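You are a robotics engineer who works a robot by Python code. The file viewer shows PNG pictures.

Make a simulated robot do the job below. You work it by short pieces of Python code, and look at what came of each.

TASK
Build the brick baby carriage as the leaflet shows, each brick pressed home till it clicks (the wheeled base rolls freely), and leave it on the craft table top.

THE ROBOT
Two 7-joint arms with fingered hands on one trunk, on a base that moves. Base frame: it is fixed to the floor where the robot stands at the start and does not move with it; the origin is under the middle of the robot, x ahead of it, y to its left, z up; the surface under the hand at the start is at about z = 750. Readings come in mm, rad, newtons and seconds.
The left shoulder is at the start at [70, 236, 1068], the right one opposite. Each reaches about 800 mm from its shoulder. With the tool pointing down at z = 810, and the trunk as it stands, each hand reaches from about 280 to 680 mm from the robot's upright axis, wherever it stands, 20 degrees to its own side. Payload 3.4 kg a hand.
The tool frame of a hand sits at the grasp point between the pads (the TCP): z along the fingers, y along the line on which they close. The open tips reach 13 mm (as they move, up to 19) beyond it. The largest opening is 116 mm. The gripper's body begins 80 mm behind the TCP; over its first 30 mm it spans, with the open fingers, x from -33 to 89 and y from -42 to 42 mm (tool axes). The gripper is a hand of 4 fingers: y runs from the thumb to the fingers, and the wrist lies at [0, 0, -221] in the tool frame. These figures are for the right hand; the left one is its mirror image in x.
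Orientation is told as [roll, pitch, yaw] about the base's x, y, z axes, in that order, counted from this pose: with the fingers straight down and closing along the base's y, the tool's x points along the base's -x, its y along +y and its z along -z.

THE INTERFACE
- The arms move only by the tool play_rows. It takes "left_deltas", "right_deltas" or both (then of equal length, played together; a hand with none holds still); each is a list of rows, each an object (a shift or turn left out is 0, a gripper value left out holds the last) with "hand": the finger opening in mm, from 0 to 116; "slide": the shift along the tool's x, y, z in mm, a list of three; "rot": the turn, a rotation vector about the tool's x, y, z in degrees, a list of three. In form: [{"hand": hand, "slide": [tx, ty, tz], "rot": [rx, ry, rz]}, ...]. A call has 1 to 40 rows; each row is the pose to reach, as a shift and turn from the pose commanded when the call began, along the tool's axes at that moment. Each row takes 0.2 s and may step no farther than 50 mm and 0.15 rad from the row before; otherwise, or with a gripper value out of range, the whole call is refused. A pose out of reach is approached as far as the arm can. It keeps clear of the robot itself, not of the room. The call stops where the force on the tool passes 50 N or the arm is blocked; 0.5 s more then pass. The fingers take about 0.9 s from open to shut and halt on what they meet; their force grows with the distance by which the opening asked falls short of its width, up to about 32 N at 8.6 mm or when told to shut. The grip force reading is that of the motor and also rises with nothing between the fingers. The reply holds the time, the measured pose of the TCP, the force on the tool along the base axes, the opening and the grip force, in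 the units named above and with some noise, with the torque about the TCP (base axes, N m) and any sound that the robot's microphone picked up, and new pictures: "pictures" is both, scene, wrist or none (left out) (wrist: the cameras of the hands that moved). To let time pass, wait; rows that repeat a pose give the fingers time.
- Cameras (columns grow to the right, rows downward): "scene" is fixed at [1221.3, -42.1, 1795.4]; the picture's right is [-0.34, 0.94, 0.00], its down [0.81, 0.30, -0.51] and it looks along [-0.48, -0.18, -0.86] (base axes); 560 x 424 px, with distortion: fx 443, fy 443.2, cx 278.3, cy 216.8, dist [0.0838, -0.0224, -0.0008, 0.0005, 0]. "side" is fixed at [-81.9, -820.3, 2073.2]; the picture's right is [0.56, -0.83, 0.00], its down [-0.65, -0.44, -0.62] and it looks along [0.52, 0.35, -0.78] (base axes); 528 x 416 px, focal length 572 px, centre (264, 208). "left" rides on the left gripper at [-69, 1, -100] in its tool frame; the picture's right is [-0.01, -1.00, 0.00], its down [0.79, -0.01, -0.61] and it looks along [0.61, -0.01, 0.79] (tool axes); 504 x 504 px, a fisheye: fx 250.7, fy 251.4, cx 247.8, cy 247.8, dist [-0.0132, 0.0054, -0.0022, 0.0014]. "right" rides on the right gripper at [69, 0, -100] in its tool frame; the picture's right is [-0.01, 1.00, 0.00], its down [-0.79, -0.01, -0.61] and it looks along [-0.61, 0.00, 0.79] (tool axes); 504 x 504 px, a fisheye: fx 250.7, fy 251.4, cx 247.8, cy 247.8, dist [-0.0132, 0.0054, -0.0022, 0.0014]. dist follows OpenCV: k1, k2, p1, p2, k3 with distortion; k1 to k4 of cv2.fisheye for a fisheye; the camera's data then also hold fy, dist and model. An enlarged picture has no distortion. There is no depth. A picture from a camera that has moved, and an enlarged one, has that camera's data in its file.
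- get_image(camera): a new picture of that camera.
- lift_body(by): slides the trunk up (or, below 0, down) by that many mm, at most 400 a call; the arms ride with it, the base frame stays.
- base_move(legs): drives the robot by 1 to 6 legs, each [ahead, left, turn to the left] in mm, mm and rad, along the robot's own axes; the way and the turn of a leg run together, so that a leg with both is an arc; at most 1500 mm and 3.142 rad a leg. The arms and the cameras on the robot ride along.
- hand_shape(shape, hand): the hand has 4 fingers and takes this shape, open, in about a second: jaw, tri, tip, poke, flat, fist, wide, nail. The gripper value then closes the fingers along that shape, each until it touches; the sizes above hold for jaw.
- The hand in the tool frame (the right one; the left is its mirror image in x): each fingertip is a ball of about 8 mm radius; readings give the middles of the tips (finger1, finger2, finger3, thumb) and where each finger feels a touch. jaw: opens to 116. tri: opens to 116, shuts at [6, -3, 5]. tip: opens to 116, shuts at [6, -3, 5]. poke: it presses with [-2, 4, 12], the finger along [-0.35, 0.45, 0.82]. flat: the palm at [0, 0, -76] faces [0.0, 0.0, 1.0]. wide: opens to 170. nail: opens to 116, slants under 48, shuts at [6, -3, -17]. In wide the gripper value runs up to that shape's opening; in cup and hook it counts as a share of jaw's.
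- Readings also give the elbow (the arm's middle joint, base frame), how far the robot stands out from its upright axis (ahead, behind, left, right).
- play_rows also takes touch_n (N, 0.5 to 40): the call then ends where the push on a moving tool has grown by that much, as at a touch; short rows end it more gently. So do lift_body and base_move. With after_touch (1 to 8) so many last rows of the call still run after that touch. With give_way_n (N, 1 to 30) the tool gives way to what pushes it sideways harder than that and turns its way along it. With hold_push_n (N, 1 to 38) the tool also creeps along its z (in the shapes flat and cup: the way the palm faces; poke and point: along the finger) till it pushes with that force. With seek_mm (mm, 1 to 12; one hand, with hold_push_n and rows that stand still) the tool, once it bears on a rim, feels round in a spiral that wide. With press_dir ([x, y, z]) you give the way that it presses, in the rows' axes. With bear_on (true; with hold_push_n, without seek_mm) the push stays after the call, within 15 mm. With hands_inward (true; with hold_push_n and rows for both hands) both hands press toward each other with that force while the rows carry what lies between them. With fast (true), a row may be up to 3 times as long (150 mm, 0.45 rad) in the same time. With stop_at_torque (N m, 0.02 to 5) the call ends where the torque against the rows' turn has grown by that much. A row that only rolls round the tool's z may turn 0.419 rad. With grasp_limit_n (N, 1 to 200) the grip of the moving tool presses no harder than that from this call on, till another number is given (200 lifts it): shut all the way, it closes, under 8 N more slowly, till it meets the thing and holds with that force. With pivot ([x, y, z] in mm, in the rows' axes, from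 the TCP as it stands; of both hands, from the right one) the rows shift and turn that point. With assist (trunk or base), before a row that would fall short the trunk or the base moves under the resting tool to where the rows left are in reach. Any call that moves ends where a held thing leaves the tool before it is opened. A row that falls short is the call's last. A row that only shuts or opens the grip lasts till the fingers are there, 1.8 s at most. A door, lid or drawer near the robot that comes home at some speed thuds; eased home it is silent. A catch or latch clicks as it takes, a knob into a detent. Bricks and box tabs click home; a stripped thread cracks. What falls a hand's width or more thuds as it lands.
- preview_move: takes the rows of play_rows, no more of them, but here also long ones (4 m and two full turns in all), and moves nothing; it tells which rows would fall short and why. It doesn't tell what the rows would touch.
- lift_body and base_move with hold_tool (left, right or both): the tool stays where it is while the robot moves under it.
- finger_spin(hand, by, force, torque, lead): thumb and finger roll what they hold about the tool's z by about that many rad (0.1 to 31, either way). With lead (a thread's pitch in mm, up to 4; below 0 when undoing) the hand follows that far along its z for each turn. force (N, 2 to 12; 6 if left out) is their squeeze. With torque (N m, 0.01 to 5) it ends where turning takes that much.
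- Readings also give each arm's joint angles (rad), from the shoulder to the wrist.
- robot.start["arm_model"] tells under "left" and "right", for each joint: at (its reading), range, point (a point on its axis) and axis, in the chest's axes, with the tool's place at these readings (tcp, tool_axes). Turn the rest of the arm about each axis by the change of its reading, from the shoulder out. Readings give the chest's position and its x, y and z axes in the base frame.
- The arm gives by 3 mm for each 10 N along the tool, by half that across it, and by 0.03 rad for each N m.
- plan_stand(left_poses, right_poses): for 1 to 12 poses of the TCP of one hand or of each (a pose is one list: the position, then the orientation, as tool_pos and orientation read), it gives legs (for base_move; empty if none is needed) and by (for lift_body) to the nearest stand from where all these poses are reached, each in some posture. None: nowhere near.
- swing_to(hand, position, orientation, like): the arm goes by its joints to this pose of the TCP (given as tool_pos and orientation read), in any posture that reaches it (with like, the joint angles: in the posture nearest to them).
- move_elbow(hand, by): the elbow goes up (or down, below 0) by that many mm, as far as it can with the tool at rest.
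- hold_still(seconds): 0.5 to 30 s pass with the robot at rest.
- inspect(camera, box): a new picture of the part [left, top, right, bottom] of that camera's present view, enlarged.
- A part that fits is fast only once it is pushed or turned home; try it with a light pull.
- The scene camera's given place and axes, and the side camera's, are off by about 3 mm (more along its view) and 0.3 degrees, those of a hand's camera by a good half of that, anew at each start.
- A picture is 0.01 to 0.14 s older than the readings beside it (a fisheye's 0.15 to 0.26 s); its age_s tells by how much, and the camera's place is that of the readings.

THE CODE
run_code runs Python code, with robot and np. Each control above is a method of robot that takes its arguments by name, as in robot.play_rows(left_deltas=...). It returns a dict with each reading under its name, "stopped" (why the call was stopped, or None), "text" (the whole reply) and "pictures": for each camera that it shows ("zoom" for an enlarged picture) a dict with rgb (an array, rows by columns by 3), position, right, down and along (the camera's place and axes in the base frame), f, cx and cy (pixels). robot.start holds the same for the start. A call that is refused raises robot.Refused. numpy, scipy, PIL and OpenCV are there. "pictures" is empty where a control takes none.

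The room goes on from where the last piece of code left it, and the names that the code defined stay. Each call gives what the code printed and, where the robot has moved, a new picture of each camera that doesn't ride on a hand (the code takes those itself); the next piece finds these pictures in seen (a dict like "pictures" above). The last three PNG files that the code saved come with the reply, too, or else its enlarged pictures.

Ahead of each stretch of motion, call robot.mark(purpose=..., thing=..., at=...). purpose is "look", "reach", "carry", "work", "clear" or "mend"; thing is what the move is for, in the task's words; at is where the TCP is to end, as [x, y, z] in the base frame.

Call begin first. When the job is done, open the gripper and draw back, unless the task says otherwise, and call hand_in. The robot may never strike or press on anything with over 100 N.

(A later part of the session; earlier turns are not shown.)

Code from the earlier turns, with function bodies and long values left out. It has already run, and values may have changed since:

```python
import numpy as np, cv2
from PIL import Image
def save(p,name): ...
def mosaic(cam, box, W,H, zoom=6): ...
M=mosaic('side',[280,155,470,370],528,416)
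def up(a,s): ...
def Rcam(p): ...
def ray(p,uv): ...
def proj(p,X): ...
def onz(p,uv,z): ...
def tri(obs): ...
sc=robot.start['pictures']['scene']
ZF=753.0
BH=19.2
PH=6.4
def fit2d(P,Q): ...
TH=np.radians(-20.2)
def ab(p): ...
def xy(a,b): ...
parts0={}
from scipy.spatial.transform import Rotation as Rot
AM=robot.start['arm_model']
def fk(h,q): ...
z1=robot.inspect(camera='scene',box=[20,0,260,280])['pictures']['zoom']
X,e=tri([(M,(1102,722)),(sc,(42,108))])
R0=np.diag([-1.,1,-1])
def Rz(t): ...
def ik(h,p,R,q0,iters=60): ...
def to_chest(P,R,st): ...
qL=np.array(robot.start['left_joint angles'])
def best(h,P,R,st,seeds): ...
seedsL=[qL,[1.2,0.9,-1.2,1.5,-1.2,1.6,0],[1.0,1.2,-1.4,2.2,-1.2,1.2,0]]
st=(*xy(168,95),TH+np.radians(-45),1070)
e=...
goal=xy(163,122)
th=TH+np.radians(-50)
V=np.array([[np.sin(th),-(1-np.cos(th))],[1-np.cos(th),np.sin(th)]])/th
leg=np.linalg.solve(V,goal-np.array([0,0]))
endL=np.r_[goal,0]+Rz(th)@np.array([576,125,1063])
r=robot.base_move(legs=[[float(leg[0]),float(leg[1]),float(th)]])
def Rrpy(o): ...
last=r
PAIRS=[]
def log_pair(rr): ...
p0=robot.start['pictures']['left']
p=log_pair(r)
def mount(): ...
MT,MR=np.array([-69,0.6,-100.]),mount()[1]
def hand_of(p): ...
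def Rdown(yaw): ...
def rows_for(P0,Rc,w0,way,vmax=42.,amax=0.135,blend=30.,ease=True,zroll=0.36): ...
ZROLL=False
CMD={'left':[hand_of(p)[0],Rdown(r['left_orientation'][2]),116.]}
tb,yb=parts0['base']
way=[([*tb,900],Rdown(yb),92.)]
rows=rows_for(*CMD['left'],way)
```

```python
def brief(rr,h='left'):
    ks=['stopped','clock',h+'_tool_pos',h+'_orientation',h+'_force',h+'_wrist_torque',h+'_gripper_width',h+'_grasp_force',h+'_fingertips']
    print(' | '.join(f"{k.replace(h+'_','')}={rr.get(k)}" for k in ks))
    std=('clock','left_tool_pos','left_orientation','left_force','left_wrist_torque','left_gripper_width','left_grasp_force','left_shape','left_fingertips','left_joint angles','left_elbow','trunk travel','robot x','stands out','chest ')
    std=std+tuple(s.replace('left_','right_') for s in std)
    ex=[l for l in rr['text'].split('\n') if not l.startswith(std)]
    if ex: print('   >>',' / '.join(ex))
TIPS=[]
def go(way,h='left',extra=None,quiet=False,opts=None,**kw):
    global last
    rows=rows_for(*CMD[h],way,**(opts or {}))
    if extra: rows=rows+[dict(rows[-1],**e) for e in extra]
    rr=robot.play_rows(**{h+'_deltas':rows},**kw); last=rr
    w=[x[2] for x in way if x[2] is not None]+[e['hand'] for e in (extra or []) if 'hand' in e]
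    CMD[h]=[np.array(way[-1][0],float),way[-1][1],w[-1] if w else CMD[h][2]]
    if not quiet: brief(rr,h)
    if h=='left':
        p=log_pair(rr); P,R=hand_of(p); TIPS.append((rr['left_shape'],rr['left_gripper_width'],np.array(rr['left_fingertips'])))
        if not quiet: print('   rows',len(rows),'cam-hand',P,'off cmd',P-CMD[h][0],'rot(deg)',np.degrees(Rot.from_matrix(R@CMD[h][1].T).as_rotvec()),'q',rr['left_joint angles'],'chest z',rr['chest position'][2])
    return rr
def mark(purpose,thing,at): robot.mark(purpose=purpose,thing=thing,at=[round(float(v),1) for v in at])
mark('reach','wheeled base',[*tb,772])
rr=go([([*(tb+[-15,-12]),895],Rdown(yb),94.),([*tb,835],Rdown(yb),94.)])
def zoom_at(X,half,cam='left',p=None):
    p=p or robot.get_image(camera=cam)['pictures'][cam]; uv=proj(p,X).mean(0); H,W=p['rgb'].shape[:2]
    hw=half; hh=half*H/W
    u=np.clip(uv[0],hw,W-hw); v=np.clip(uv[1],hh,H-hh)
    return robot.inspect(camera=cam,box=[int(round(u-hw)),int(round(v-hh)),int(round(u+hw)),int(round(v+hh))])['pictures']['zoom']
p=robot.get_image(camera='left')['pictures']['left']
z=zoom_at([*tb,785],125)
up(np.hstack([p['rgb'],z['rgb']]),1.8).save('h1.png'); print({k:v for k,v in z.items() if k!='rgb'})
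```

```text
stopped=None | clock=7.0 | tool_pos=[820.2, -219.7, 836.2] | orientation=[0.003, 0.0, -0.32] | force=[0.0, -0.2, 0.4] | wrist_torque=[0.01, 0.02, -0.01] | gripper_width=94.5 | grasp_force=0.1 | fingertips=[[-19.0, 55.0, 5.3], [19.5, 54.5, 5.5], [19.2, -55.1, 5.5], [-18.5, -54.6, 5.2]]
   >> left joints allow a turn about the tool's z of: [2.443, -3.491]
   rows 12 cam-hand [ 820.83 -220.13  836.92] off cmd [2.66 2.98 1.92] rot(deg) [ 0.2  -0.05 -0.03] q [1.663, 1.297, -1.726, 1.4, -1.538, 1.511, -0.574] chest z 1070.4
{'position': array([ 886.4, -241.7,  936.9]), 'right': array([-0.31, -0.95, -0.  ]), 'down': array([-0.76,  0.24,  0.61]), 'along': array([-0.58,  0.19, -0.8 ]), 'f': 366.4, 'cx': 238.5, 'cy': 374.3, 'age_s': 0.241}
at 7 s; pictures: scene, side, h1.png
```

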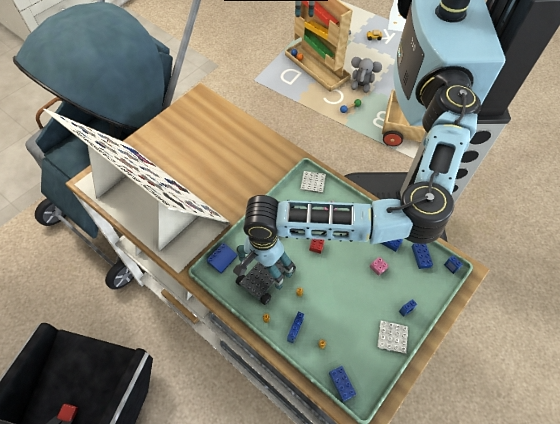

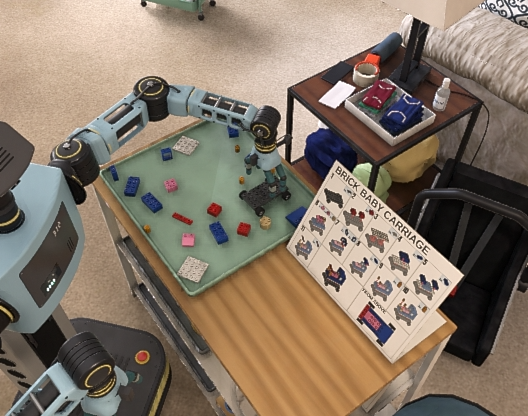

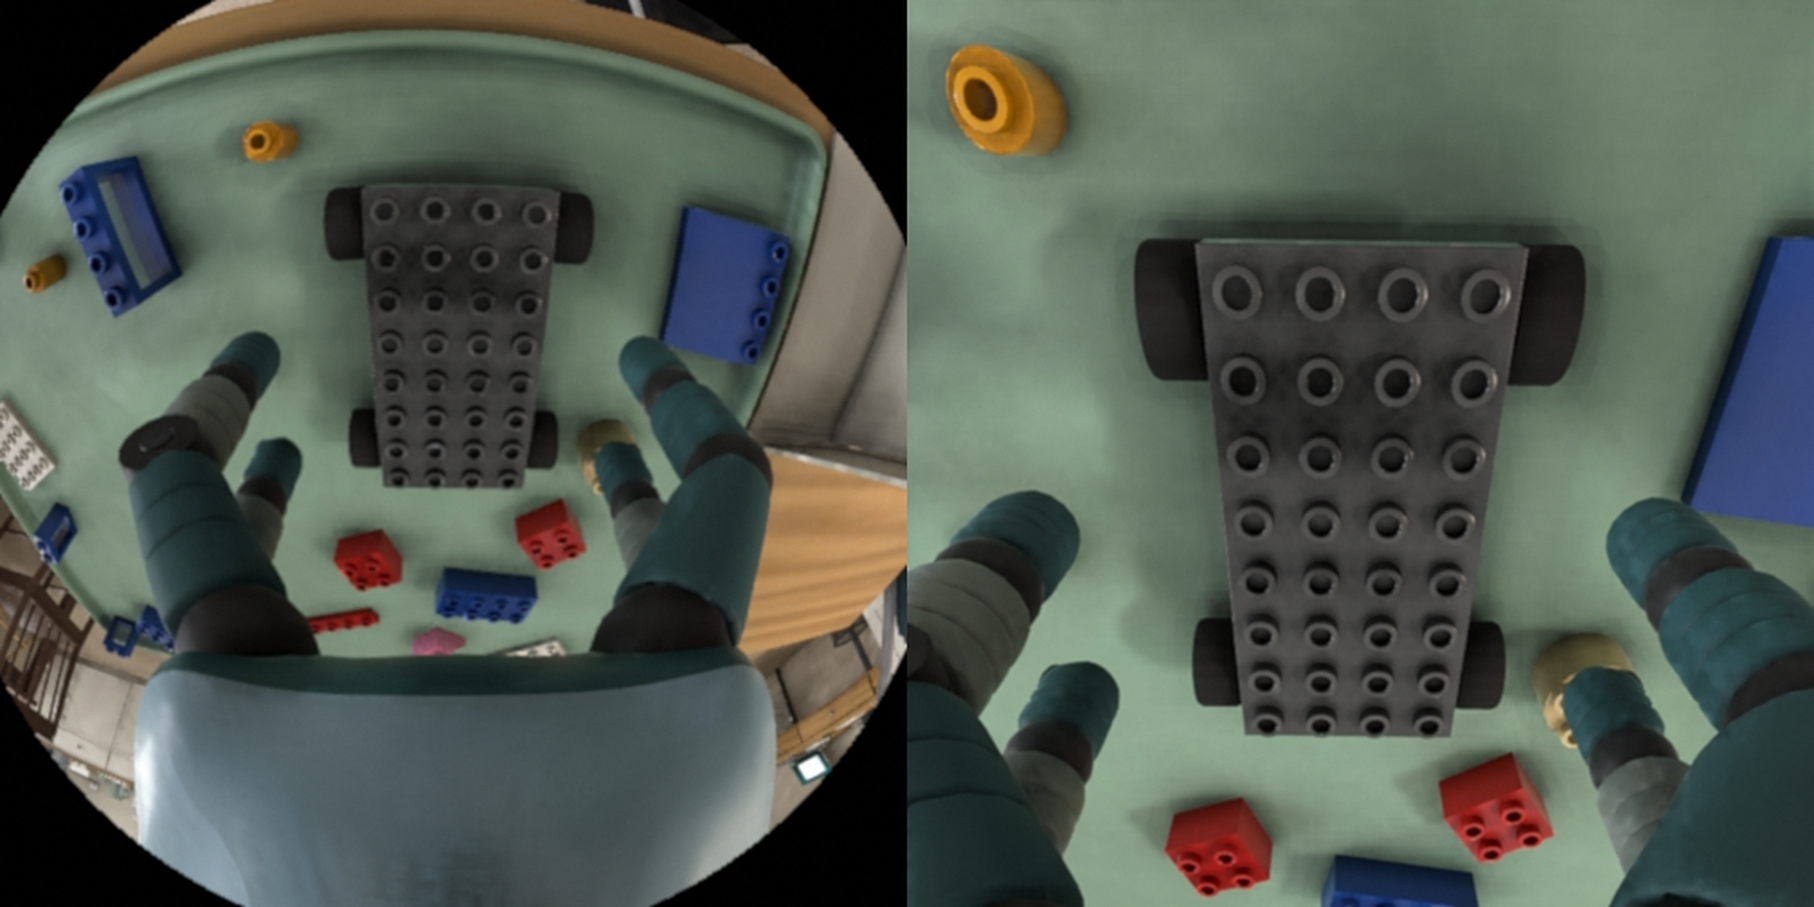

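```python
open('fitlib.py','w').write('''
import numpy as np, cv2
from scipy.spatial.transform import Rotation as Rot
from scipy.ndimage import map_coordinates
from scipy.spatial import ConvexHull
BH=19.2; PH=6.4; SH=3.4; RO=4.8; RI=3.0; GAP=0.15
def T4(p,R=None):
    T=np.eye(4); T[:3,3]=p
    if R is not None: T[:3,:3]=R
    return T
def Rz(t): return np.array([[np.cos(t),-np.sin(t),0],[np.sin(t),np.cos(t),0],[0,0,1]])
def Txy(x,y,z,yaw=0.): return T4([x,y,z],Rz(yaw))
def app(T,X): return np.asarray(X,float)@T[:3,:3].T+T[:3,3]
class Mo:
    def __init__(s): s.X=np.zeros((0,3)); s.Tn=np.zeros((0,3)); s.W=np.zeros(0); s.sol=[]; s.cyl=[]; s.studs=[]
    def add(s,X,Tn,w=1.): s.X=np.vstack([s.X,X]); s.Tn=np.vstack([s.Tn,Tn]); s.W=np.r_[s.W,np.full(len(X),w)]
    def line(s,a,b,w=1.,step=1.2):
        a=np.array(a,float);b=np.array(b,float); L=np.linalg.norm(b-a); n=max(2,int(L/step)); t=(np.arange(n)+.5)/n
        t=t[(t*L>0.9)&((1-t)*L>0.9)]
        if len(t): s.add(a+np.outer(t,b-a),np.tile((b-a)/L,(len(t),1)),w)
    def circ(s,c,r,n,w=1.):
        t=(np.arange(n)+.5)/n*2*np.pi; s.add(np.array(c)+r*np.c_[np.cos(t),np.sin(t),0*t],np.c_[-np.sin(t),np.cos(t),0*t],w)
    def hull(s,V):
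        V=np.array(V,float); E=np.unique(np.round(ConvexHull(V).equations,6),axis=0); s.sol.append((E,V.mean(0),np.linalg.norm(V-V.mean(0),axis=1).max()))
    def prism(s,c,r,z0,z1):
        t=np.arange(12)/12*2*np.pi; s.hull([(c[0]+r*np.cos(a),c[1]+r*np.sin(a),z) for a in t for z in (z0,z1)])
    def stud(s,x,y,h):
        s.circ((x,y,h+SH),RO,20); s.circ((x,y,h+SH),RI,16); s.prism((x,y),RO,h,h+SH); s.studs.append((x,y,h+SH))
    def extrude(s,prof,hy,w=1.):
        n=len(prof)
        for i in range(n):
            a,b=prof[i],prof[(i+1)%n]
            for y in (-hy,hy): s.line((a[0],y,a[1]),(b[0],y,b[1]),w)
            s.line((a[0],-hy,a[1]),(a[0],hy,a[1]),w)
        s.hull([(a[0],y,a[1]) for a in prof for y in (-hy,hy)])
    def merge(s,o,T):
        s.X=np.vstack([s.X,app(T,o.X)]); s.Tn=np.vstack([s.Tn,o.Tn@T[:3,:3].T]); s.W=np.r_[s.W,o.W]
        for E,c,r in o.sol:
            n=E[:,:3]@T[:3,:3].T; s.sol.append((np.c_[n,E[:,3]-n@T[:3,3]],app(T,c),r))
        for c,r,h in o.cyl: s.cyl.append((app(T,c),r,h))
        s.studs+= [tuple(app(T,q)) for q in o.studs]
        return s
def brick(nx,ny,h,z0=0.):
    m=Mo(); hx=nx*8-GAP; m.extrude([(-hx,z0),(hx,z0),(hx,h),(-hx,h)],ny*8-GAP)
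    for i in range(nx):
        for j in range(ny): m.stud((i-(nx-1)/2)*16,(j-(ny-1)/2)*16,h)
    return m
def slope(nx,ny,lip=3.4):
    # studs on the +x row, falls toward -x
    m=Mo(); hx=nx*8-GAP; m.extrude([(-hx,0),(hx,0),(hx,BH),(nx*8-16,BH),(-hx,lip)],ny*8-GAP)
    for j in range(ny): m.stud(nx*8-8,(j-(ny-1)/2)*16,BH)
    return m
def roundb(n):
    m=Mo(); r=n*8-GAP; m.circ((0,0,BH),r,36*n); m.circ((0,0,0),r,36*n); m.prism((0,0),r,0,BH); m.cyl.append((np.zeros(3),r,BH))
    for i in range(n):
        for j in range(n): m.stud((i-(n-1)/2)*16,(j-(n-1)/2)*16,BH)
    return m
def visible(X,C,sol):
    D=C-X; L=np.linalg.norm(D,axis=1); D=D/L[:,None]; vis=np.ones(len(X),bool)
    for E,c,r in sol:
        w=c-X; t=(w*D).sum(1); near=(np.linalg.norm(w-t[:,None]*D,axis=1)<r)&(t>-r)&vis
        if not near.any(): continue
        x=X[near]; d=D[near]; f=x@E[:,:3].T+E[:,3]+0.12; g=d@E[:,:3].T
        with np.errstate(divide='ignore',invalid='ignore'): tt=-f/g
        t0=np.where(g<-1e-9,tt,-1e9).max(1); t1=np.where(g>1e-9,tt,1e9).min(1)
        out=((np.abs(g)<=1e-9)&(f>0)).any(1)
        hit=(t1>np.maximum(t0,0))&~out&(t0<L[near])
        idx=np.where(near)[0]; vis[idx[hit]]=False
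    return vis
def pproj(p,X):
    R=np.array([p['right'],p['down'],p['along']]); c=(X-p['position'])@R.T
    return c[:,:2]/c[:,2:]*p['f']+[p['cx']-.5,p['cy']-.5],c[:,2]
def prep(p,sig):
    key=('_g',sig)
    if key not in p:
        I=np.log(np.asarray(p['rgb'],np.float32)+14.)
        I=cv2.GaussianBlur(I,(0,0),sig)
        p[key]=(cv2.Sobel(I,cv2.CV_32F,1,0,ksize=3)/8*sig,cv2.Sobel(I,cv2.CV_32F,0,1,ksize=3)/8*sig)
    return p[key]
def samp(G,uv):
    sh=uv.shape[:-1]; u=uv.reshape(-1,2).astype(np.float32); n=len(u); k=(-n)%512
    u=np.vstack([u,np.zeros((k,2),np.float32)]).reshape(-1,512,2)
    return cv2.remap(G,u[...,0],u[...,1],cv2.INTER_LINEAR,borderMode=cv2.BORDER_CONSTANT).reshape(-1,3)[:n].reshape(*sh,3)
def resp(p,uv,n,sig):
    gx,gy=prep(p,sig); return np.linalg.norm(samp(gx,uv)*n[...,0:1]+samp(gy,uv)*n[...,1:2],axis=-1)
def pts_for(p,m,T,occ=()):
    Ti=np.linalg.inv(T); C=app(Ti,p['position']); X,Tn,W=m.X,m.Tn,m.W
    for c,r,h in m.cyl:
        d=(C-c)[:2]; D=np.linalg.norm(d)
        if D>r*1.3:
            for sg in (-1,1):
                a=np.arctan2(d[1],d[0])+sg*np.arccos(r/D); z=np.arange(1.5,h-1,1.0)
                X=np.vstack([X,c+np.c_[0*z+r*np.cos(a),0*z+r*np.sin(a),z]]); Tn=np.vstack([Tn,np.tile([0,0,1.],(len(z),1))]); W=np.r_[W,np.ones(len(z))]
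    uv,dz=pproj(p,app(T,X)); H,Wd=p['rgb'].shape[:2]
    k=(dz>10)&(uv[:,0]>4)&(uv[:,0]<Wd-5)&(uv[:,1]>4)&(uv[:,1]<H-5); X,Tn,W=X[k],Tn[k],W[k]
    k=visible(X,C,m.sol); X,Tn,W=X[k],Tn[k],W[k]
    for mo,To in occ:
        Toi=np.linalg.inv(To); k=visible(app(Toi@T,X),app(Toi,p['position']),mo.sol); X,Tn,W=X[k],Tn[k],W[k]
    return X,Tn,W
def uvn(p,X,Tn,T):
    uv,dz=pproj(p,app(T,X)); u2,_=pproj(p,app(T,X+0.05*Tn)); t=u2-uv; t/=np.linalg.norm(t,axis=1)[:,None]+1e-12
    return uv,np.c_[-t[:,1],t[:,0]],p['f']/dz
def bump(T,d):
    U=T.copy(); U[:3,:3]=Rot.from_rotvec(d[3:]).as_matrix()@T[:3,:3]; U[:3,3]=T[:3,3]+d[:3]; return U
def coarse(views,m,T,rng=6.,step=0.75,yaws=(0,),zs=(0,),occ=(),cap=0.06):
    best=(-1,None); P=[pts_for(p,m,T,occ) for p in views]
    g=np.arange(-rng,rng+1e-6,step); DX=np.array([(a,b,c) for a in g for b in g for c in zs])
    for ya in yaws:
        U=bump(T,np.r_[0,0,0,0,0,np.radians(ya)]); sc=np.zeros(len(DX))
        for p,(X,Tn,W) in zip(views,P):
            if len(X)<5: continue
            if len(X)>500: i=np.random.RandomState(0).choice(len(X),500,replace=False); X,Tn,W=X[i],Tn[i],W[i]
            uv,n,s=uvn(p,X,Tn,U); sig=round(max(1.,np.median(s)*0.4),1)
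            Y=(app(U,X)[None]+DX[:,None]).reshape(-1,3); uu=pproj(p,Y)[0].reshape(len(DX),-1,2)
            nn=np.broadcast_to(n,uu.shape); r=resp(p,uu,nn,sig); rt=resp(p,uu,nn[...,::-1]*[1,-1],sig)
            sc+=((r/(r+cap)-0.7*rt/(rt+cap))*W).sum(1)
        j=sc.argmax()
        if sc[j]>best[0] or best[1] is None: best=(sc[j],bump(U,np.r_[DX[j],0,0,0]))
    return best[1]
def refine(views,m,T,sig6=(50,50,.01,1e-5,1e-5,1),Tp=None,occ=(),ks=(1.2,0.9,0.7,0.5,0.5,0.4),thr=0.012):
    Tp=T.copy() if Tp is None else Tp; sig6=np.array(sig6,float); info={}
    for it,k in enumerate(ks):
        if it in (0,2): P=[pts_for(p,m,T,occ) for p in views]
        Js=[];rs=[];ws=[]
        for p,(X,Tn,W) in zip(views,P):
            if len(X)<5: continue
            uv,n,s=uvn(p,X,Tn,T); sm=np.median(s); sig=round(max(0.9,sm*0.13),1)
            K=max(k*sm,1.8); o=np.linspace(-K,K,25); uu=uv[:,None]+o[None,:,None]*n[:,None]; nn=np.broadcast_to(n[:,None],uu.shape)
            tt=np.c_[n[:,1],-n[:,0]][:,None]*max(1,0.25*sm)
            r=(resp(p,uu,nn,sig)+resp(p,uu+tt,nn,sig)+resp(p,uu-tt,nn,sig))/3
            pk=(r[:,1:-1]>=r[:,:-2])&(r[:,1:-1]>r[:,2:]); sc=np.where(pk,r[:,1:-1]*np.exp(-.5*(o[1:-1]/K/0.9)**2),0); j=sc.argmax(1)+1; i=np.arange(len(j))
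            a,b,c=r[i,j-1],r[i,j],r[i,j+1]; ok=(sc.max(1)>0)&(b>thr)
            off=o[j]+np.clip(.5*(a-c)/(a-2*b+c-1e-9),-1,1)*(o[1]-o[0])
            rt=resp(p,uv+off[:,None]*n,n[:,::-1]*[1,-1],sig); ok&=rt<0.7*b
            J=np.stack([((pproj(p,app(bump(T,np.eye(6)[q]*e),X))[0]-uv)*n).sum(1)/e for q,e in enumerate([.01]*3+[1e-4]*3)],1)
            sd=np.sqrt(0.5**2+(0.1*s)**2); w=W*ok*np.minimum(b/0.05,1)
            Js.append(J/sd[:,None]); rs.append(off/sd); ws.append(w)
        J=np.vstack(Js); r=np.concatenate(rs); w0=np.concatenate(ws); d=np.zeros(6)
        e0=np.r_[Tp[:3,3]-T[:3,3],Rot.from_matrix(Tp[:3,:3]@T[:3,:3].T).as_rotvec()]
        for _ in range(6):
            e=r-J@d; w=w0/(1+(e/(2.5 if it<2 else 1.5))**2)/8
            Hs=J.T@(J*w[:,None])+np.diag(1/sig6**2); d=np.linalg.solve(Hs,J.T@(w*r)+e0/sig6**2)
        T=bump(T,d)
    e=r-J@d; sd=np.sqrt(np.diag(np.linalg.inv(Hs))); sd[3:]=np.degrees(sd[3:])
    return T,dict(n=len(r),inl=round(float(((w0>0)&(np.abs(e)<2)).mean()),2),sd=sd)
def overlay(p,items,s=2,occ=()):
    im=cv2.resize(np.asarray(p['rgb'],np.uint8),None,fx=s,fy=s,interpolation=cv2.INTER_CUBIC)
    im=(255*(im/255.)**0.7).astype(np.uint8)
    for i,(m,T) in enumerate(items):
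        X,Tn,W=pts_for(p,m,T,list(occ)+[it for j,it in enumerate(items) if j!=i]); uv=(pproj(p,app(T,X))[0]+.5)*s-.5
        for u in uv: cv2.circle(im,(int(round(u[0]*8)),int(round(u[1]*8))),7,[(255,255,0),(0,255,255),(255,0,255)][i%3],-1,cv2.LINE_AA,3)
    return im
def pose(T):
    e=Rot.from_matrix(T[:3,:3]).as_euler('xyz',degrees=True); return np.r_[T[:3,3],e]
''')
import importlib, sys
sys.path.insert(0,'.')
import fitlib; importlib.reload(fitlib)
from fitlib import T4,Txy,app,Mo,brick,slope,roundb,coarse,refine,overlay,pose,pts_for,pproj,bump
HB=32.0
mbase=brick(8,4,HB,z0=HB-12.8)
MOD={'red':brick(2,2,BH),'wp':brick(4,4,PH),'blue':brick(4,2,BH),'pink':brick(2,2,BH),'pslope':slope(2,2),'tan':roundb(2),'or':roundb(1),
     'win4':brick(4,1,2*BH),'win2':brick(2,1,2*BH),'rplate':brick(4,1,PH),'roof':slope(3,4),'base':mbase}
def mod(k):
    for n in sorted(MOD,key=len,reverse=True):
        if k.startswith(n): return MOD[n]
z=zoom_at([*tb,785],95)
T0=Txy(*tb,ZF,yb)
T1=coarse([z],mbase,T0,rng=6,yaws=(-1,0,1),zs=(-2,0,2))
T2,inf=refine([z],mbase,T1,sig6=(50,50,10,.05,.05,1)); print(pose(T0),pose(T1),pose(T2),inf)
z2=zoom_at([*parts0['or2'][0],770],42)
To=coarse([z2],MOD['or'],Txy(*parts0['or2'][0],T2[2,3])); To,inf=refine([z2],MOD['or'],To,sig6=(50,50,2,1e-5,1e-5,1e-5)); print(pose(To),inf)
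Image.fromarray(np.hstack([overlay(z,[(mbase,T2)]),overlay(z2,[(MOD['or'],To)])])).save('h1.png')
```

```text
[ 818.16 -223.11  753.      0.      0.    -18.39] [ 813.66 -222.36  755.      0.      0.    -18.39] [ 813.73 -222.11  755.43    0.27    0.03  -18.55] {'n': 1529, 'inl': 0.84, 'sd': array([0.07, 0.09, 0.08, 0.16, 0.1 , 0.03])}
[ 916.4  -182.45  754.28   -0.     -0.     -0.  ] {'n': 125, 'inl': 0.79, 'sd': array([0.15, 0.28, 0.8 , 0.  , 0.  , 0.  ])}
at 7 s; pictures: none, as the robot has not moved
```

View /workdir/runs/start0/h1.png

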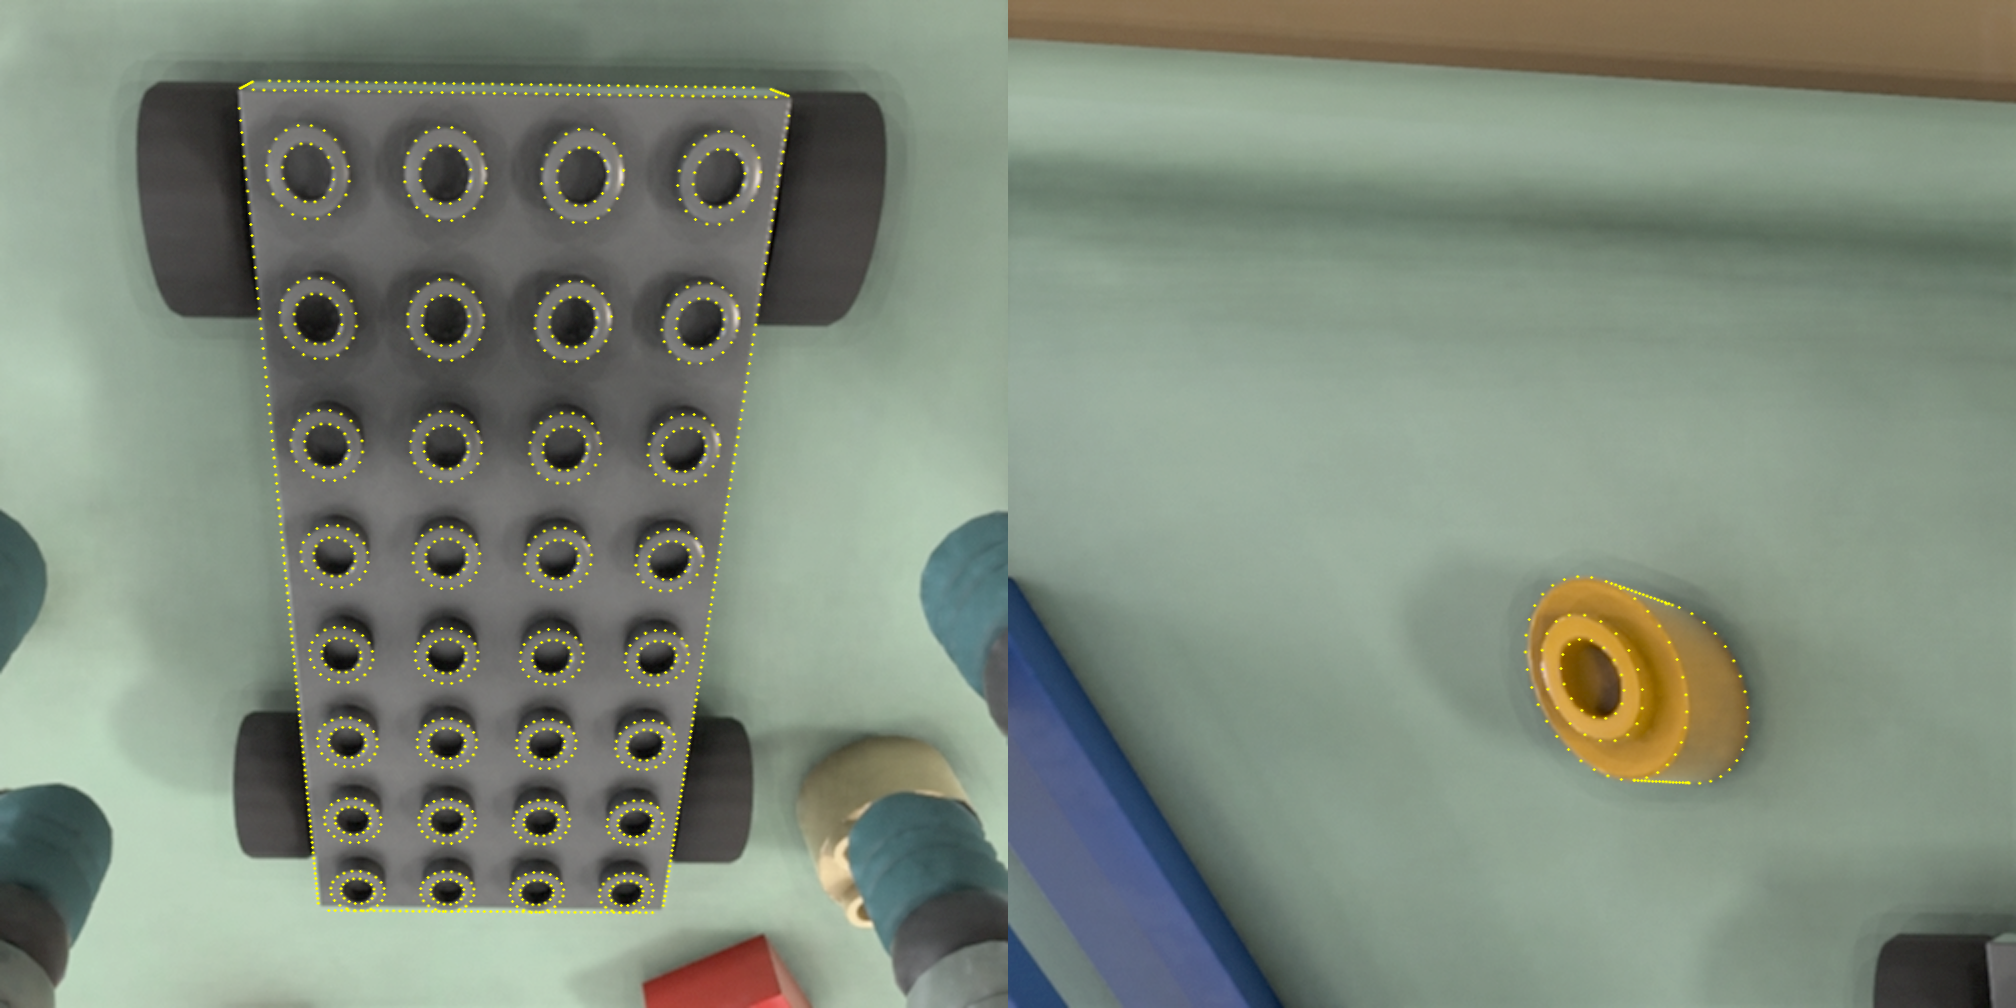

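```python
zs=[zoom_at(app(T2,[[x,0,HB]]),48) for x in (-40,0,40)]
for sh in (3.0,3.4,3.8,4.2,4.6):
  for gap in (0.0,0.2,0.4):
    fitlib.SH=sh; fitlib.GAP=gap; m=brick(8,4,HB,z0=HB-12.8); Tt=T2.copy(); Tt[2,3]+=3.4-sh
    Tt,inf=refine(zs,m,Tt,sig6=(50,50,10,.05,.05,1))
    sc_=0
    for q in zs:
        X,Tn,W=pts_for(q,m,Tt); uv,n,s=fitlib.uvn(q,X,Tn,Tt); k=X[:,2]<HB+.1; rs=fitlib.resp(q,uv,n,1.2); sc_+=rs[k].sum()
    print(sh,gap,pose(Tt),inf['inl'],round(sc_,1))
fitlib.SH=3.4; fitlib.GAP=0.15
p=robot.get_image(camera='left')['pictures']['left']; P,R=hand_of(p); tips=np.array(last['left_fingertips'])@R.T+P
ims=[]
def ball_outline(q,c,r=8):
    d=c-q['position']; d/=np.linalg.norm(d); e1=np.cross(d,[0,0,1]); e1/=np.linalg.norm(e1); e2=np.cross(d,e1); t=np.linspace(0,2*np.pi,40)
    return pproj(q,c+r*(np.outer(np.cos(t),e1)+np.outer(np.sin(t),e2)))[0]
for c_ in tips:
    q=zoom_at(c_,42,p=p); im=(255*(q['rgb']/255.)**0.7).astype(np.uint8).copy()
    for u in ball_outline(q,c_): cv2.circle(im,(int(u[0]),int(u[1])),1,(255,255,0),-1)
    ims.append(im[60:-60,60:-60])
Image.fromarray(np.hstack(ims)).save('h2.png')
```

```text
3.0 0.0 [ 813.47 -222.11  755.56    0.05    0.2   -18.57] 0.72 60.2
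3.0 0.2 [ 813.72 -222.19  755.8     0.03   -0.01  -18.57] 0.81 105.0
3.0 0.4 [ 814.02 -222.29  756.21    0.     -0.23  -18.55] 0.82 127.2
3.4 0.0 [ 813.46 -222.09  755.1     0.08    0.18  -18.58] 0.77 91.0
3.4 0.2 [ 813.73 -222.22  755.44   -0.01   -0.04  -18.55] 0.84 125.4
3.4 0.4 [ 814.02 -222.33  755.88   -0.04   -0.22  -18.55] 0.83 126.2
3.8 0.0 [ 813.45 -222.13  754.69    0.02    0.15  -18.57] 0.81 117.5
3.8 0.2 [ 813.77 -222.26  755.1    -0.05   -0.1   -18.55] 0.85 133.5
3.8 0.4 [ 814.04 -222.41  755.52   -0.14   -0.28  -18.53] 0.86 114.1
4.2 0.0 [ 813.49 -222.19  754.32   -0.05    0.05  -18.56] 0.83 133.7
4.2 0.2 [ 813.76 -222.31  754.76   -0.12   -0.08  -18.54] 0.87 128.8
4.2 0.4 [ 813.94 -222.47  755.11   -0.24   -0.16  -18.53] 0.83 96.4
4.6 0.0 [ 813.45 -222.21  753.98   -0.09    0.13  -18.55] 0.83 133.7
4.6 0.2 [ 813.65 -222.33  754.36   -0.18    0.07  -18.54] 0.86 113.9
4.6 0.4 [ 813.8  -222.5   754.68   -0.34    0.02  -18.5 ] 0.8 80.2
at 7 s; pictures: h2.png
```

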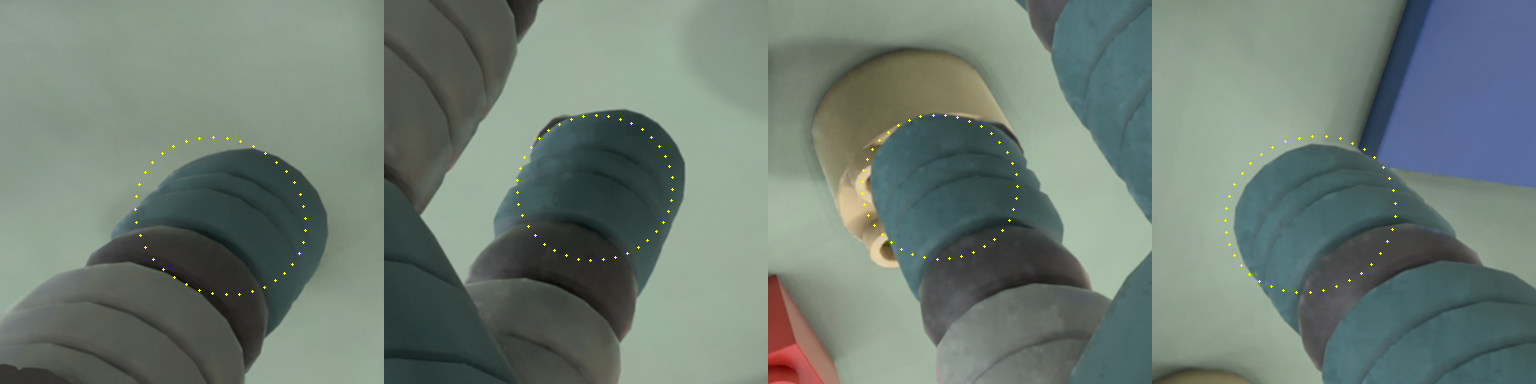

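```python
fitlib.SH=SH=3.6; fitlib.GAP=0.2
mbase=brick(8,4,HB,z0=HB-12.8)
MOD={'red':brick(2,2,BH),'wp':brick(4,4,PH),'blue':brick(4,2,BH),'pink':brick(2,2,BH),'pslope':slope(2,2),'tan':roundb(2),'or':roundb(1),
     'win4':brick(4,1,2*BH),'win2':brick(2,1,2*BH),'rplate':brick(4,1,PH),'roof':slope(3,4),'base':mbase}
MT=np.array([-69,1.8,-100.])
def cam(): return robot.get_image(camera='left')['pictures']['left']
def sync():
    P,R=hand_of(cam()); CMD['left'][0]=P; CMD['left'][1]=R; return P,R
Tb,inf=refine(zs,mbase,T2,sig6=(50,50,10,.05,.05,1)); print(pose(Tb))
# keep some views for later calibration
VIEWS=[]
def keep(name,views): VIEWS.append((name,views))
keep('base0',zs)
for k in ['or1','or2','win4','roof','red1','red2','blueA','or3']:
    q=zoom_at([*parts0[k][0],765],42); keep(k,[q])
P,R=sync()
yb=np.radians(pose(Tb)[5]); G=np.array([Tb[0,3],Tb[1,3],Tb[2,3]+HB-6.5+5])
mark('reach','wheeled base',G)
rr=go([(G+[0,0,18],Rdown(yb),86.),(G,Rdown(yb),80.)],extra=[dict(hand=50.)],opts=dict(vmax=25,blend=10),grasp_limit_n=16)
z=zoom_at(app(Tb,[[0,0,HB]]),130)
Th,inf=refine([z],mbase,coarse([z],mbase,Tb,rng=3),sig6=(50,50,10,.05,.05,1)); P,R=hand_of(z)
print(pose(Th),inf,'in tool',R.T@(app(Th,[0,0,HB])-P))
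Image.fromarray(overlay(z,[(mbase,Th)],s=1.5)).save('h1.png')
```

```text
[ 813.73 -222.23  755.26   -0.02   -0.04  -18.55]
stopped=None | clock=8.9 | tool_pos=[812.1, -221.3, 784.7] | orientation=[0.003, 0.0, -0.32] | force=[0.1, -0.5, 0.1] | wrist_torque=[0.01, 0.0, -0.01] | gripper_width=57.1 | grasp_force=16.5 | fingertips=[[-19.3, 37.8, 4.1], [18.9, 39.2, 5.2], [19.5, -34.7, 5.5], [-19.6, -36.4, 4.1]]
   >> left_touch: [[-18.0, 32.8, 5.0], [19.7, 33.9, 5.1], [17.8, -30.9, 4.7], [-19.2, -31.6, 4.7]] / left joints allow a turn about the tool's z of: [2.443, -3.491]
   rows 4 cam-hand [ 812.76 -221.73  784.33] off cmd [-0.98  0.5  -1.44] rot(deg) [0.25 0.04 0.27] q [1.559, 1.279, -1.754, 1.403, -1.543, 1.377, -0.553] chest z 1070.3
[ 814.64 -220.66  753.37    0.01   -0.11  -19.49] {'n': 1437, 'inl': 0.78, 'sd': array([0.06, 0.07, 0.06, 0.13, 0.08, 0.04])} in tool [-1.39  1.61 -1.04]
at 9 s; pictures: scene, side, h1.png
```

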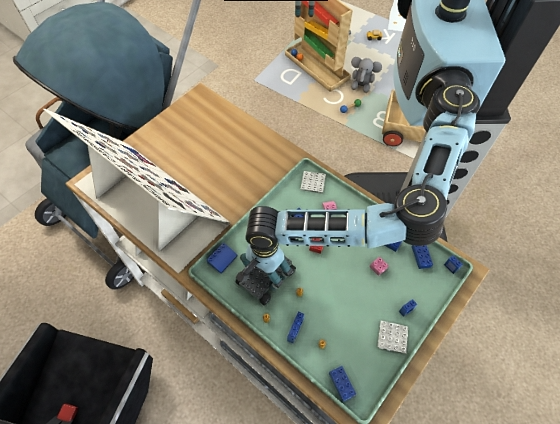

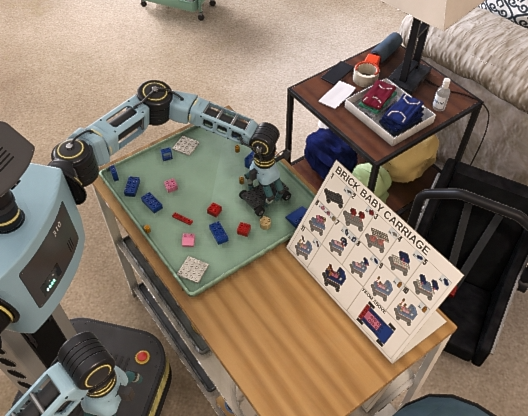

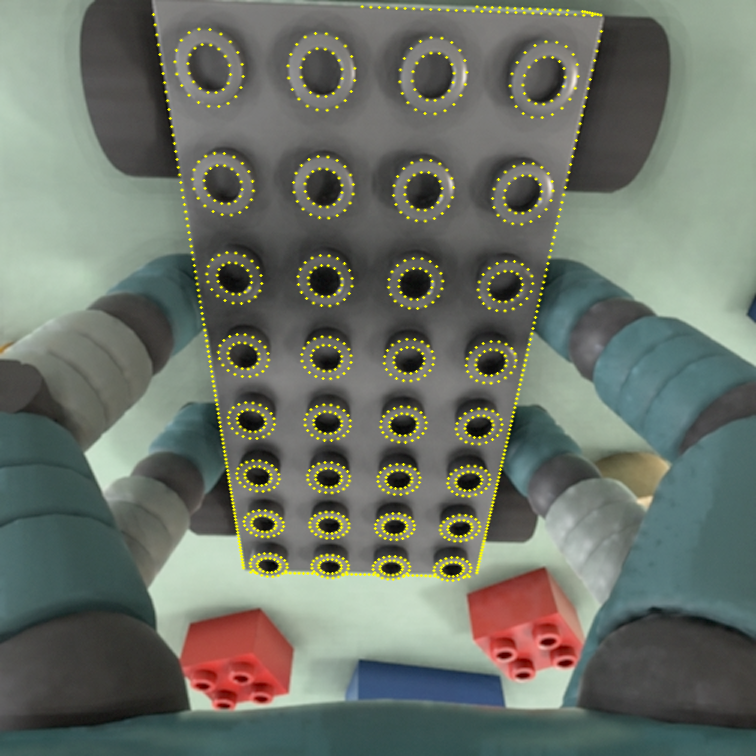

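```python
MT=np.array([-69,1.3,-100.])
def Rt(deg): return Rdown(TH+np.radians(deg))
def PA(a,b,z): return np.r_[xy(a,b),z]
SITE=PA(605,-205,750)
P=CMD['left'][0]; R=CMD['left'][1]
zdown=P[2]-3
mark('carry','wheeled base',[*SITE[:2],zdown])
rr=go([(P+[0,0,55],R,None),(PA(720,10,845),Rt(-40),None),(PA(605,-205,838),Rt(-90),None),(PA(605,-205,zdown+9),Rt(-90),None)],opts=dict(vmax=38,blend=30))
z=zoom_at(hand_of(cam())[0],150)
up(z['rgb'],1.3).save('h1.png')
```

```text
stopped=stopped in row 16 (left hand): the held thing left the tool; the commanded pose is now the measured one | clock=12.9 | tool_pos=[492.6, -403.9, 798.2] | orientation=[-0.001, -0.003, -1.927] | force=[-2.3, 0.6, 6.9] | wrist_torque=[-0.16, -0.11, 0.0] | gripper_width=53.6 | grasp_force=0.1 | fingertips=[[-18.1, 28.2, 3.8], [18.8, 33.0, 5.0], [18.7, -31.8, 5.0], [-17.8, -38.3, 5.0]]
   >> left_touch: [[-19.5, 30.4, 11.6], -, -, -] / left joints allow a turn about the tool's z of: [1.571, -4.363] / stopped in row 16 (left hand): the held thing left the tool; the commanded pose is now the measured one
   rows 16 cam-hand [ 490.38 -403.28  799.72] off cmd [-6.63 -1.98  7.96] rot(deg) [-0.24  0.02 -0.18] q [1.588, 0.487, -1.738, 1.396, -1.527, 1.41, -1.377] chest z 1066.9
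at 13 s; pictures: scene, side, h1.png
```

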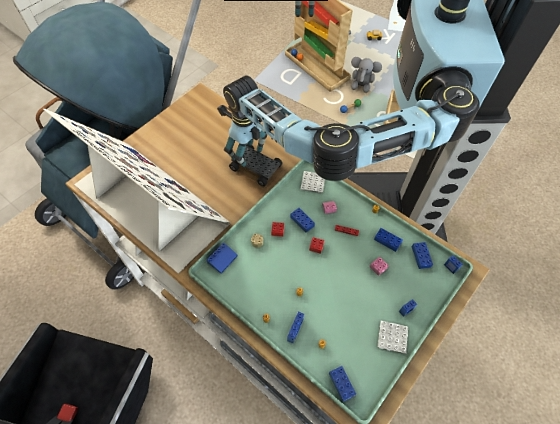

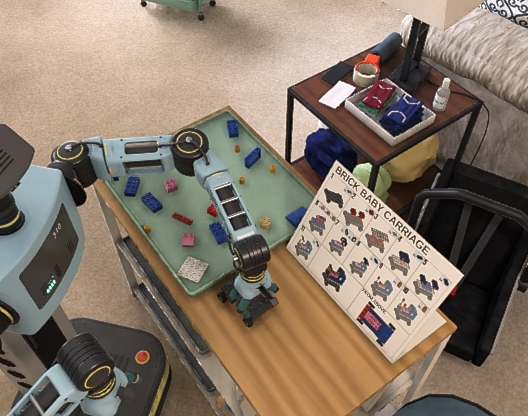

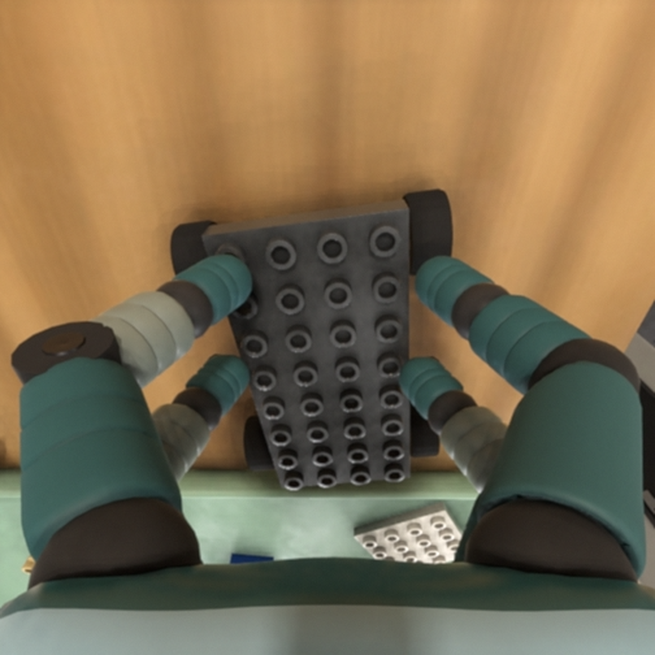

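```python
P,R=sync()
q1=zoom_at([*P[:2],775],44,cam='side'); q2=zoom_at([*P[:2],775],46,cam='scene')
z=zoom_at([*P[:2],782],100)
c0=onz(z,[(252,252)],782)[0]
T0=Txy(*xy(603,-192),750,TH+np.radians(95))
T1=coarse([z],mbase,T0,rng=8,step=1,yaws=np.arange(-12,12.1,1.5))
Tc,inf=refine([z],mbase,T1,sig6=(50,50,10,.05,.05,1)); print(pose(Tc),ab(Tc[:2,3]),pose(Tc)[5]-np.degrees(TH),inf)
Image.fromarray(np.hstack([np.asarray(up(q1['rgb'],1.3).resize((640,504))),np.asarray(up(q2['rgb'],1.3).resize((666,504))),overlay(z,[(mbase,Tc)],s=1)])).save('h2.png')
```

```text
[ 497.24 -386.97  746.96    0.22   -0.94   77.71] [ 600.27 -191.47] 97.90947919911287 {'n': 1510, 'inl': 0.73, 'sd': array([0.08, 0.12, 0.12, 0.09, 0.12, 0.04])}
at 13 s; pictures: h2.png
```

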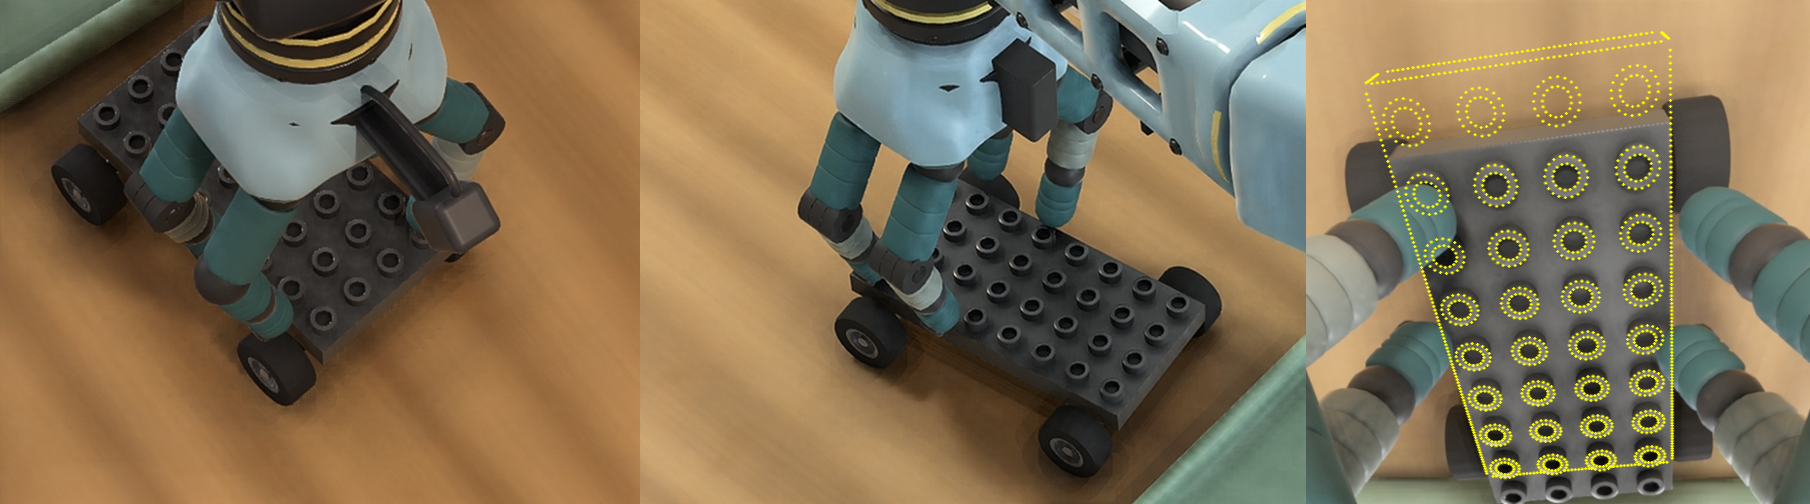

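```python
Tc=bump(Tc,np.r_[Tc[:3,0]*16,0,0,0]); Tc,inf=refine([z],mbase,Tc,sig6=(50,50,10,.05,.05,1)); print(pose(Tc),ab(Tc[:2,3]),inf)
OFF=np.array([-3.5,1.0])   # scene -> hand camera frame, rough
t1,y1=parts0['red1']; t1=t1+OFF; y1=y1-np.pi/2
P,R=sync()
mark('clear','wheeled base',P+[0,0,40])
CMD['left'][2]=54.
mark('reach','red 2x2 brick',[*t1,815])
rr=go([(P+[0,0,14],R,58.),(P+[0,0,45],R,80.),(np.r_[t1,835]-np.r_[xy(15,25),0],Rdown(y1),100.),([*t1,815],Rdown(y1),110.)],opts=dict(blend=14))
rr=robot.hand_shape(shape='tip',hand='left'); last=rr; brief(rr); CMD['left'][2]=116.
p=cam()
q2=zoom_at(hand_of(p)[0]+[0,0,30],60,cam='scene')
Image.fromarray(np.hstack([p['rgb'],np.asarray(up(q2['rgb'],1).resize((666,504)))])).save('h1.png')
```

```text
[ 500.65 -371.35  747.2     0.18   -0.88   77.71] [ 598.09 -175.64] {'n': 1467, 'inl': 0.86, 'sd': array([0.07, 0.1 , 0.09, 0.08, 0.11, 0.04])}
stopped=None | clock=15.8 | tool_pos=[684.6, -238.0, 813.0] | orientation=[-0.005, 0.006, -1.319] | force=[-0.1, 0.1, -0.5] | wrist_torque=[0.02, -0.04, 0.02] | gripper_width=111.8 | grasp_force=0.1 | fingertips=[[-19.0, 63.4, 4.8], [19.7, 62.9, 4.2], [18.9, -63.2, 5.3], [-18.0, -62.8, 5.4]]
   >> left joints allow a turn about the tool's z of: [1.745, -4.014]
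   rows 8 cam-hand [ 683.42 -236.98  814.03] off cmd [ 2.82  2.79 -0.97] rot(deg) [0.27 0.35 0.31] q [1.625, 1.288, -1.728, 1.836, -1.578, 1.466, -1.129] chest z 1066.1
stopped=None | clock=16.7 | tool_pos=[684.5, -238.2, 813.0] | orientation=[-0.005, 0.006, -1.319] | force=[0.1, 0.4, -0.2] | wrist_torque=[0.01, 0.03, 0.02] | gripper_width=116.0 | grasp_force=0.1 | fingertips=[[-19.1, 65.9, 5.2], [18.9, 65.5, 5.0], [19.0, -65.7, 5.0], [-18.1, -66.1, 4.6]]
at 17 s; pictures: scene, side, h1.png
```

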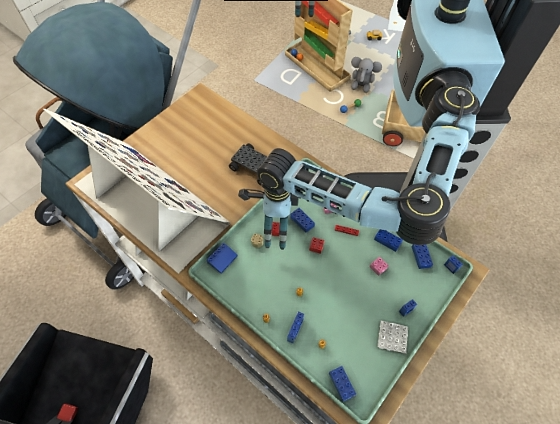

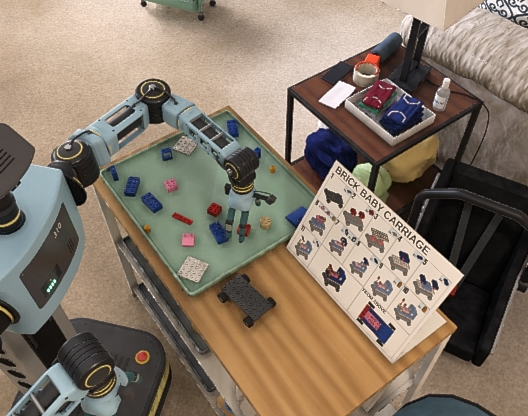

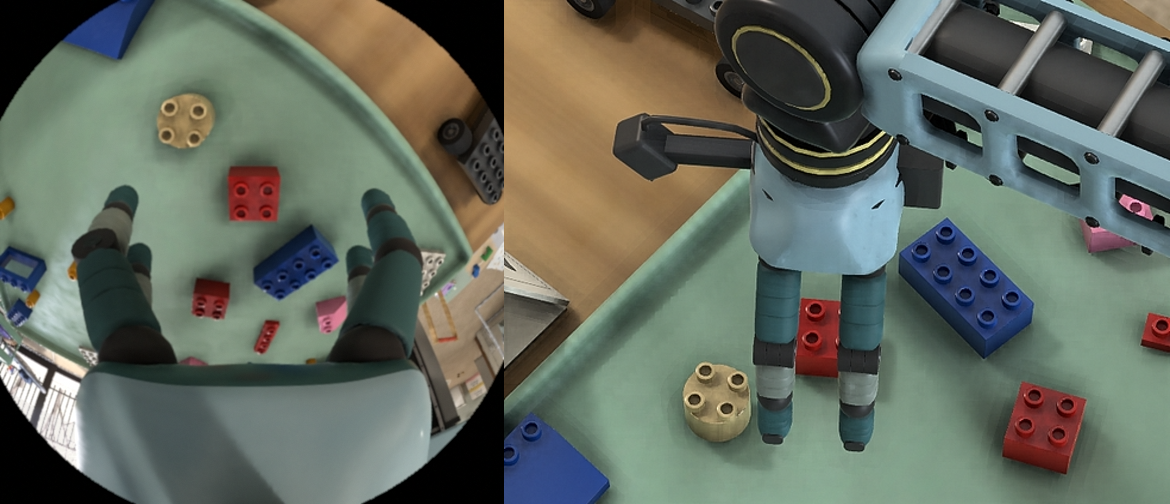

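```python
ZT=752.0
def find(k,T0=None,half=None,show=None,rng=7,zsig=1.5,yaws=(-2,0,2)):
    m=mod(k)
    if T0 is None: T0=Txy(*(parts0[k][0]+OFF),ZT,parts0[k][1])
    p=cam(); c=app(T0,m.X); uv=proj(p,c); half=half or max(42,np.ptp(uv,axis=0).max()/2+22)
    z=zoom_at(c[::7],half,p=p)
    if k.startswith('or'): yaws=(0,)
    T1=coarse([z],m,T0,rng=rng,yaws=yaws,zs=(-1.5,0,1.5))
    T2,inf=refine([z],m,T1,Tp=T0,sig6=(50,50,zsig,.004,.004,1 if len(yaws)>1 else 1e-5))
    P,R=hand_of(z); print(k,pose(T2),'inl',inf['inl'],'sd',inf['sd'][:3],'shift',T2[:3,3]-T0[:3,3])
    return T2,z
Tr,z=find('red1',zsig=5); keep('red1',[z])
P,R=sync(); yr=np.radians(pose(Tr)[5])-np.pi/2
G=Tr[:3,3]+[0,0,42]-Rdown(yr)@np.array([-9,0,0])
mark('reach','red 2x2 brick',G-[0,0,26])
rr=go([(G,Rdown(yr),48.)],extra=[{}],opts=dict(vmax=12))
p=cam(); q2=zoom_at(hand_of(p)[0]+[0,0,20],46,cam='scene'); z=zoom_at(hand_of(p)[0],120)
Image.fromarray(np.hstack([z['rgb'],np.asarray(up(q2['rgb'],1).resize((666,504)))])).save('h1.png')
```

```text
red1 [ 679.5  -236.57  753.16   -0.25   -0.     14.73] inl 0.83 sd [0.08 0.12 0.24] shift [-1.1   3.2   1.16]
stopped=None | clock=18.9 | tool_pos=[679.0, -228.0, 793.4] | orientation=[0.003, 0.0, -1.312] | force=[-0.2, -0.3, 0.6] | wrist_torque=[0.01, 0.0, 0.0] | gripper_width=47.3 | grasp_force=0.1 | fingertips=[[-18.2, 32.0, 5.1], [19.0, 31.6, 4.3], [19.0, -32.2, 5.1], [-17.8, -32.5, 4.7]]
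   >> left joints allow a turn about the tool's z of: [1.92, -4.014]
   rows 4 cam-hand [ 677.43 -226.75  793.77] off cmd [ 0.22  1.12 -1.39] rot(deg) [ 0.14 -0.3  -0.01] q [1.593, 1.311, -1.765, 1.887, -1.625, 1.403, -1.089] chest z 1070.8
at 19 s; pictures: scene, side, h1.png
```

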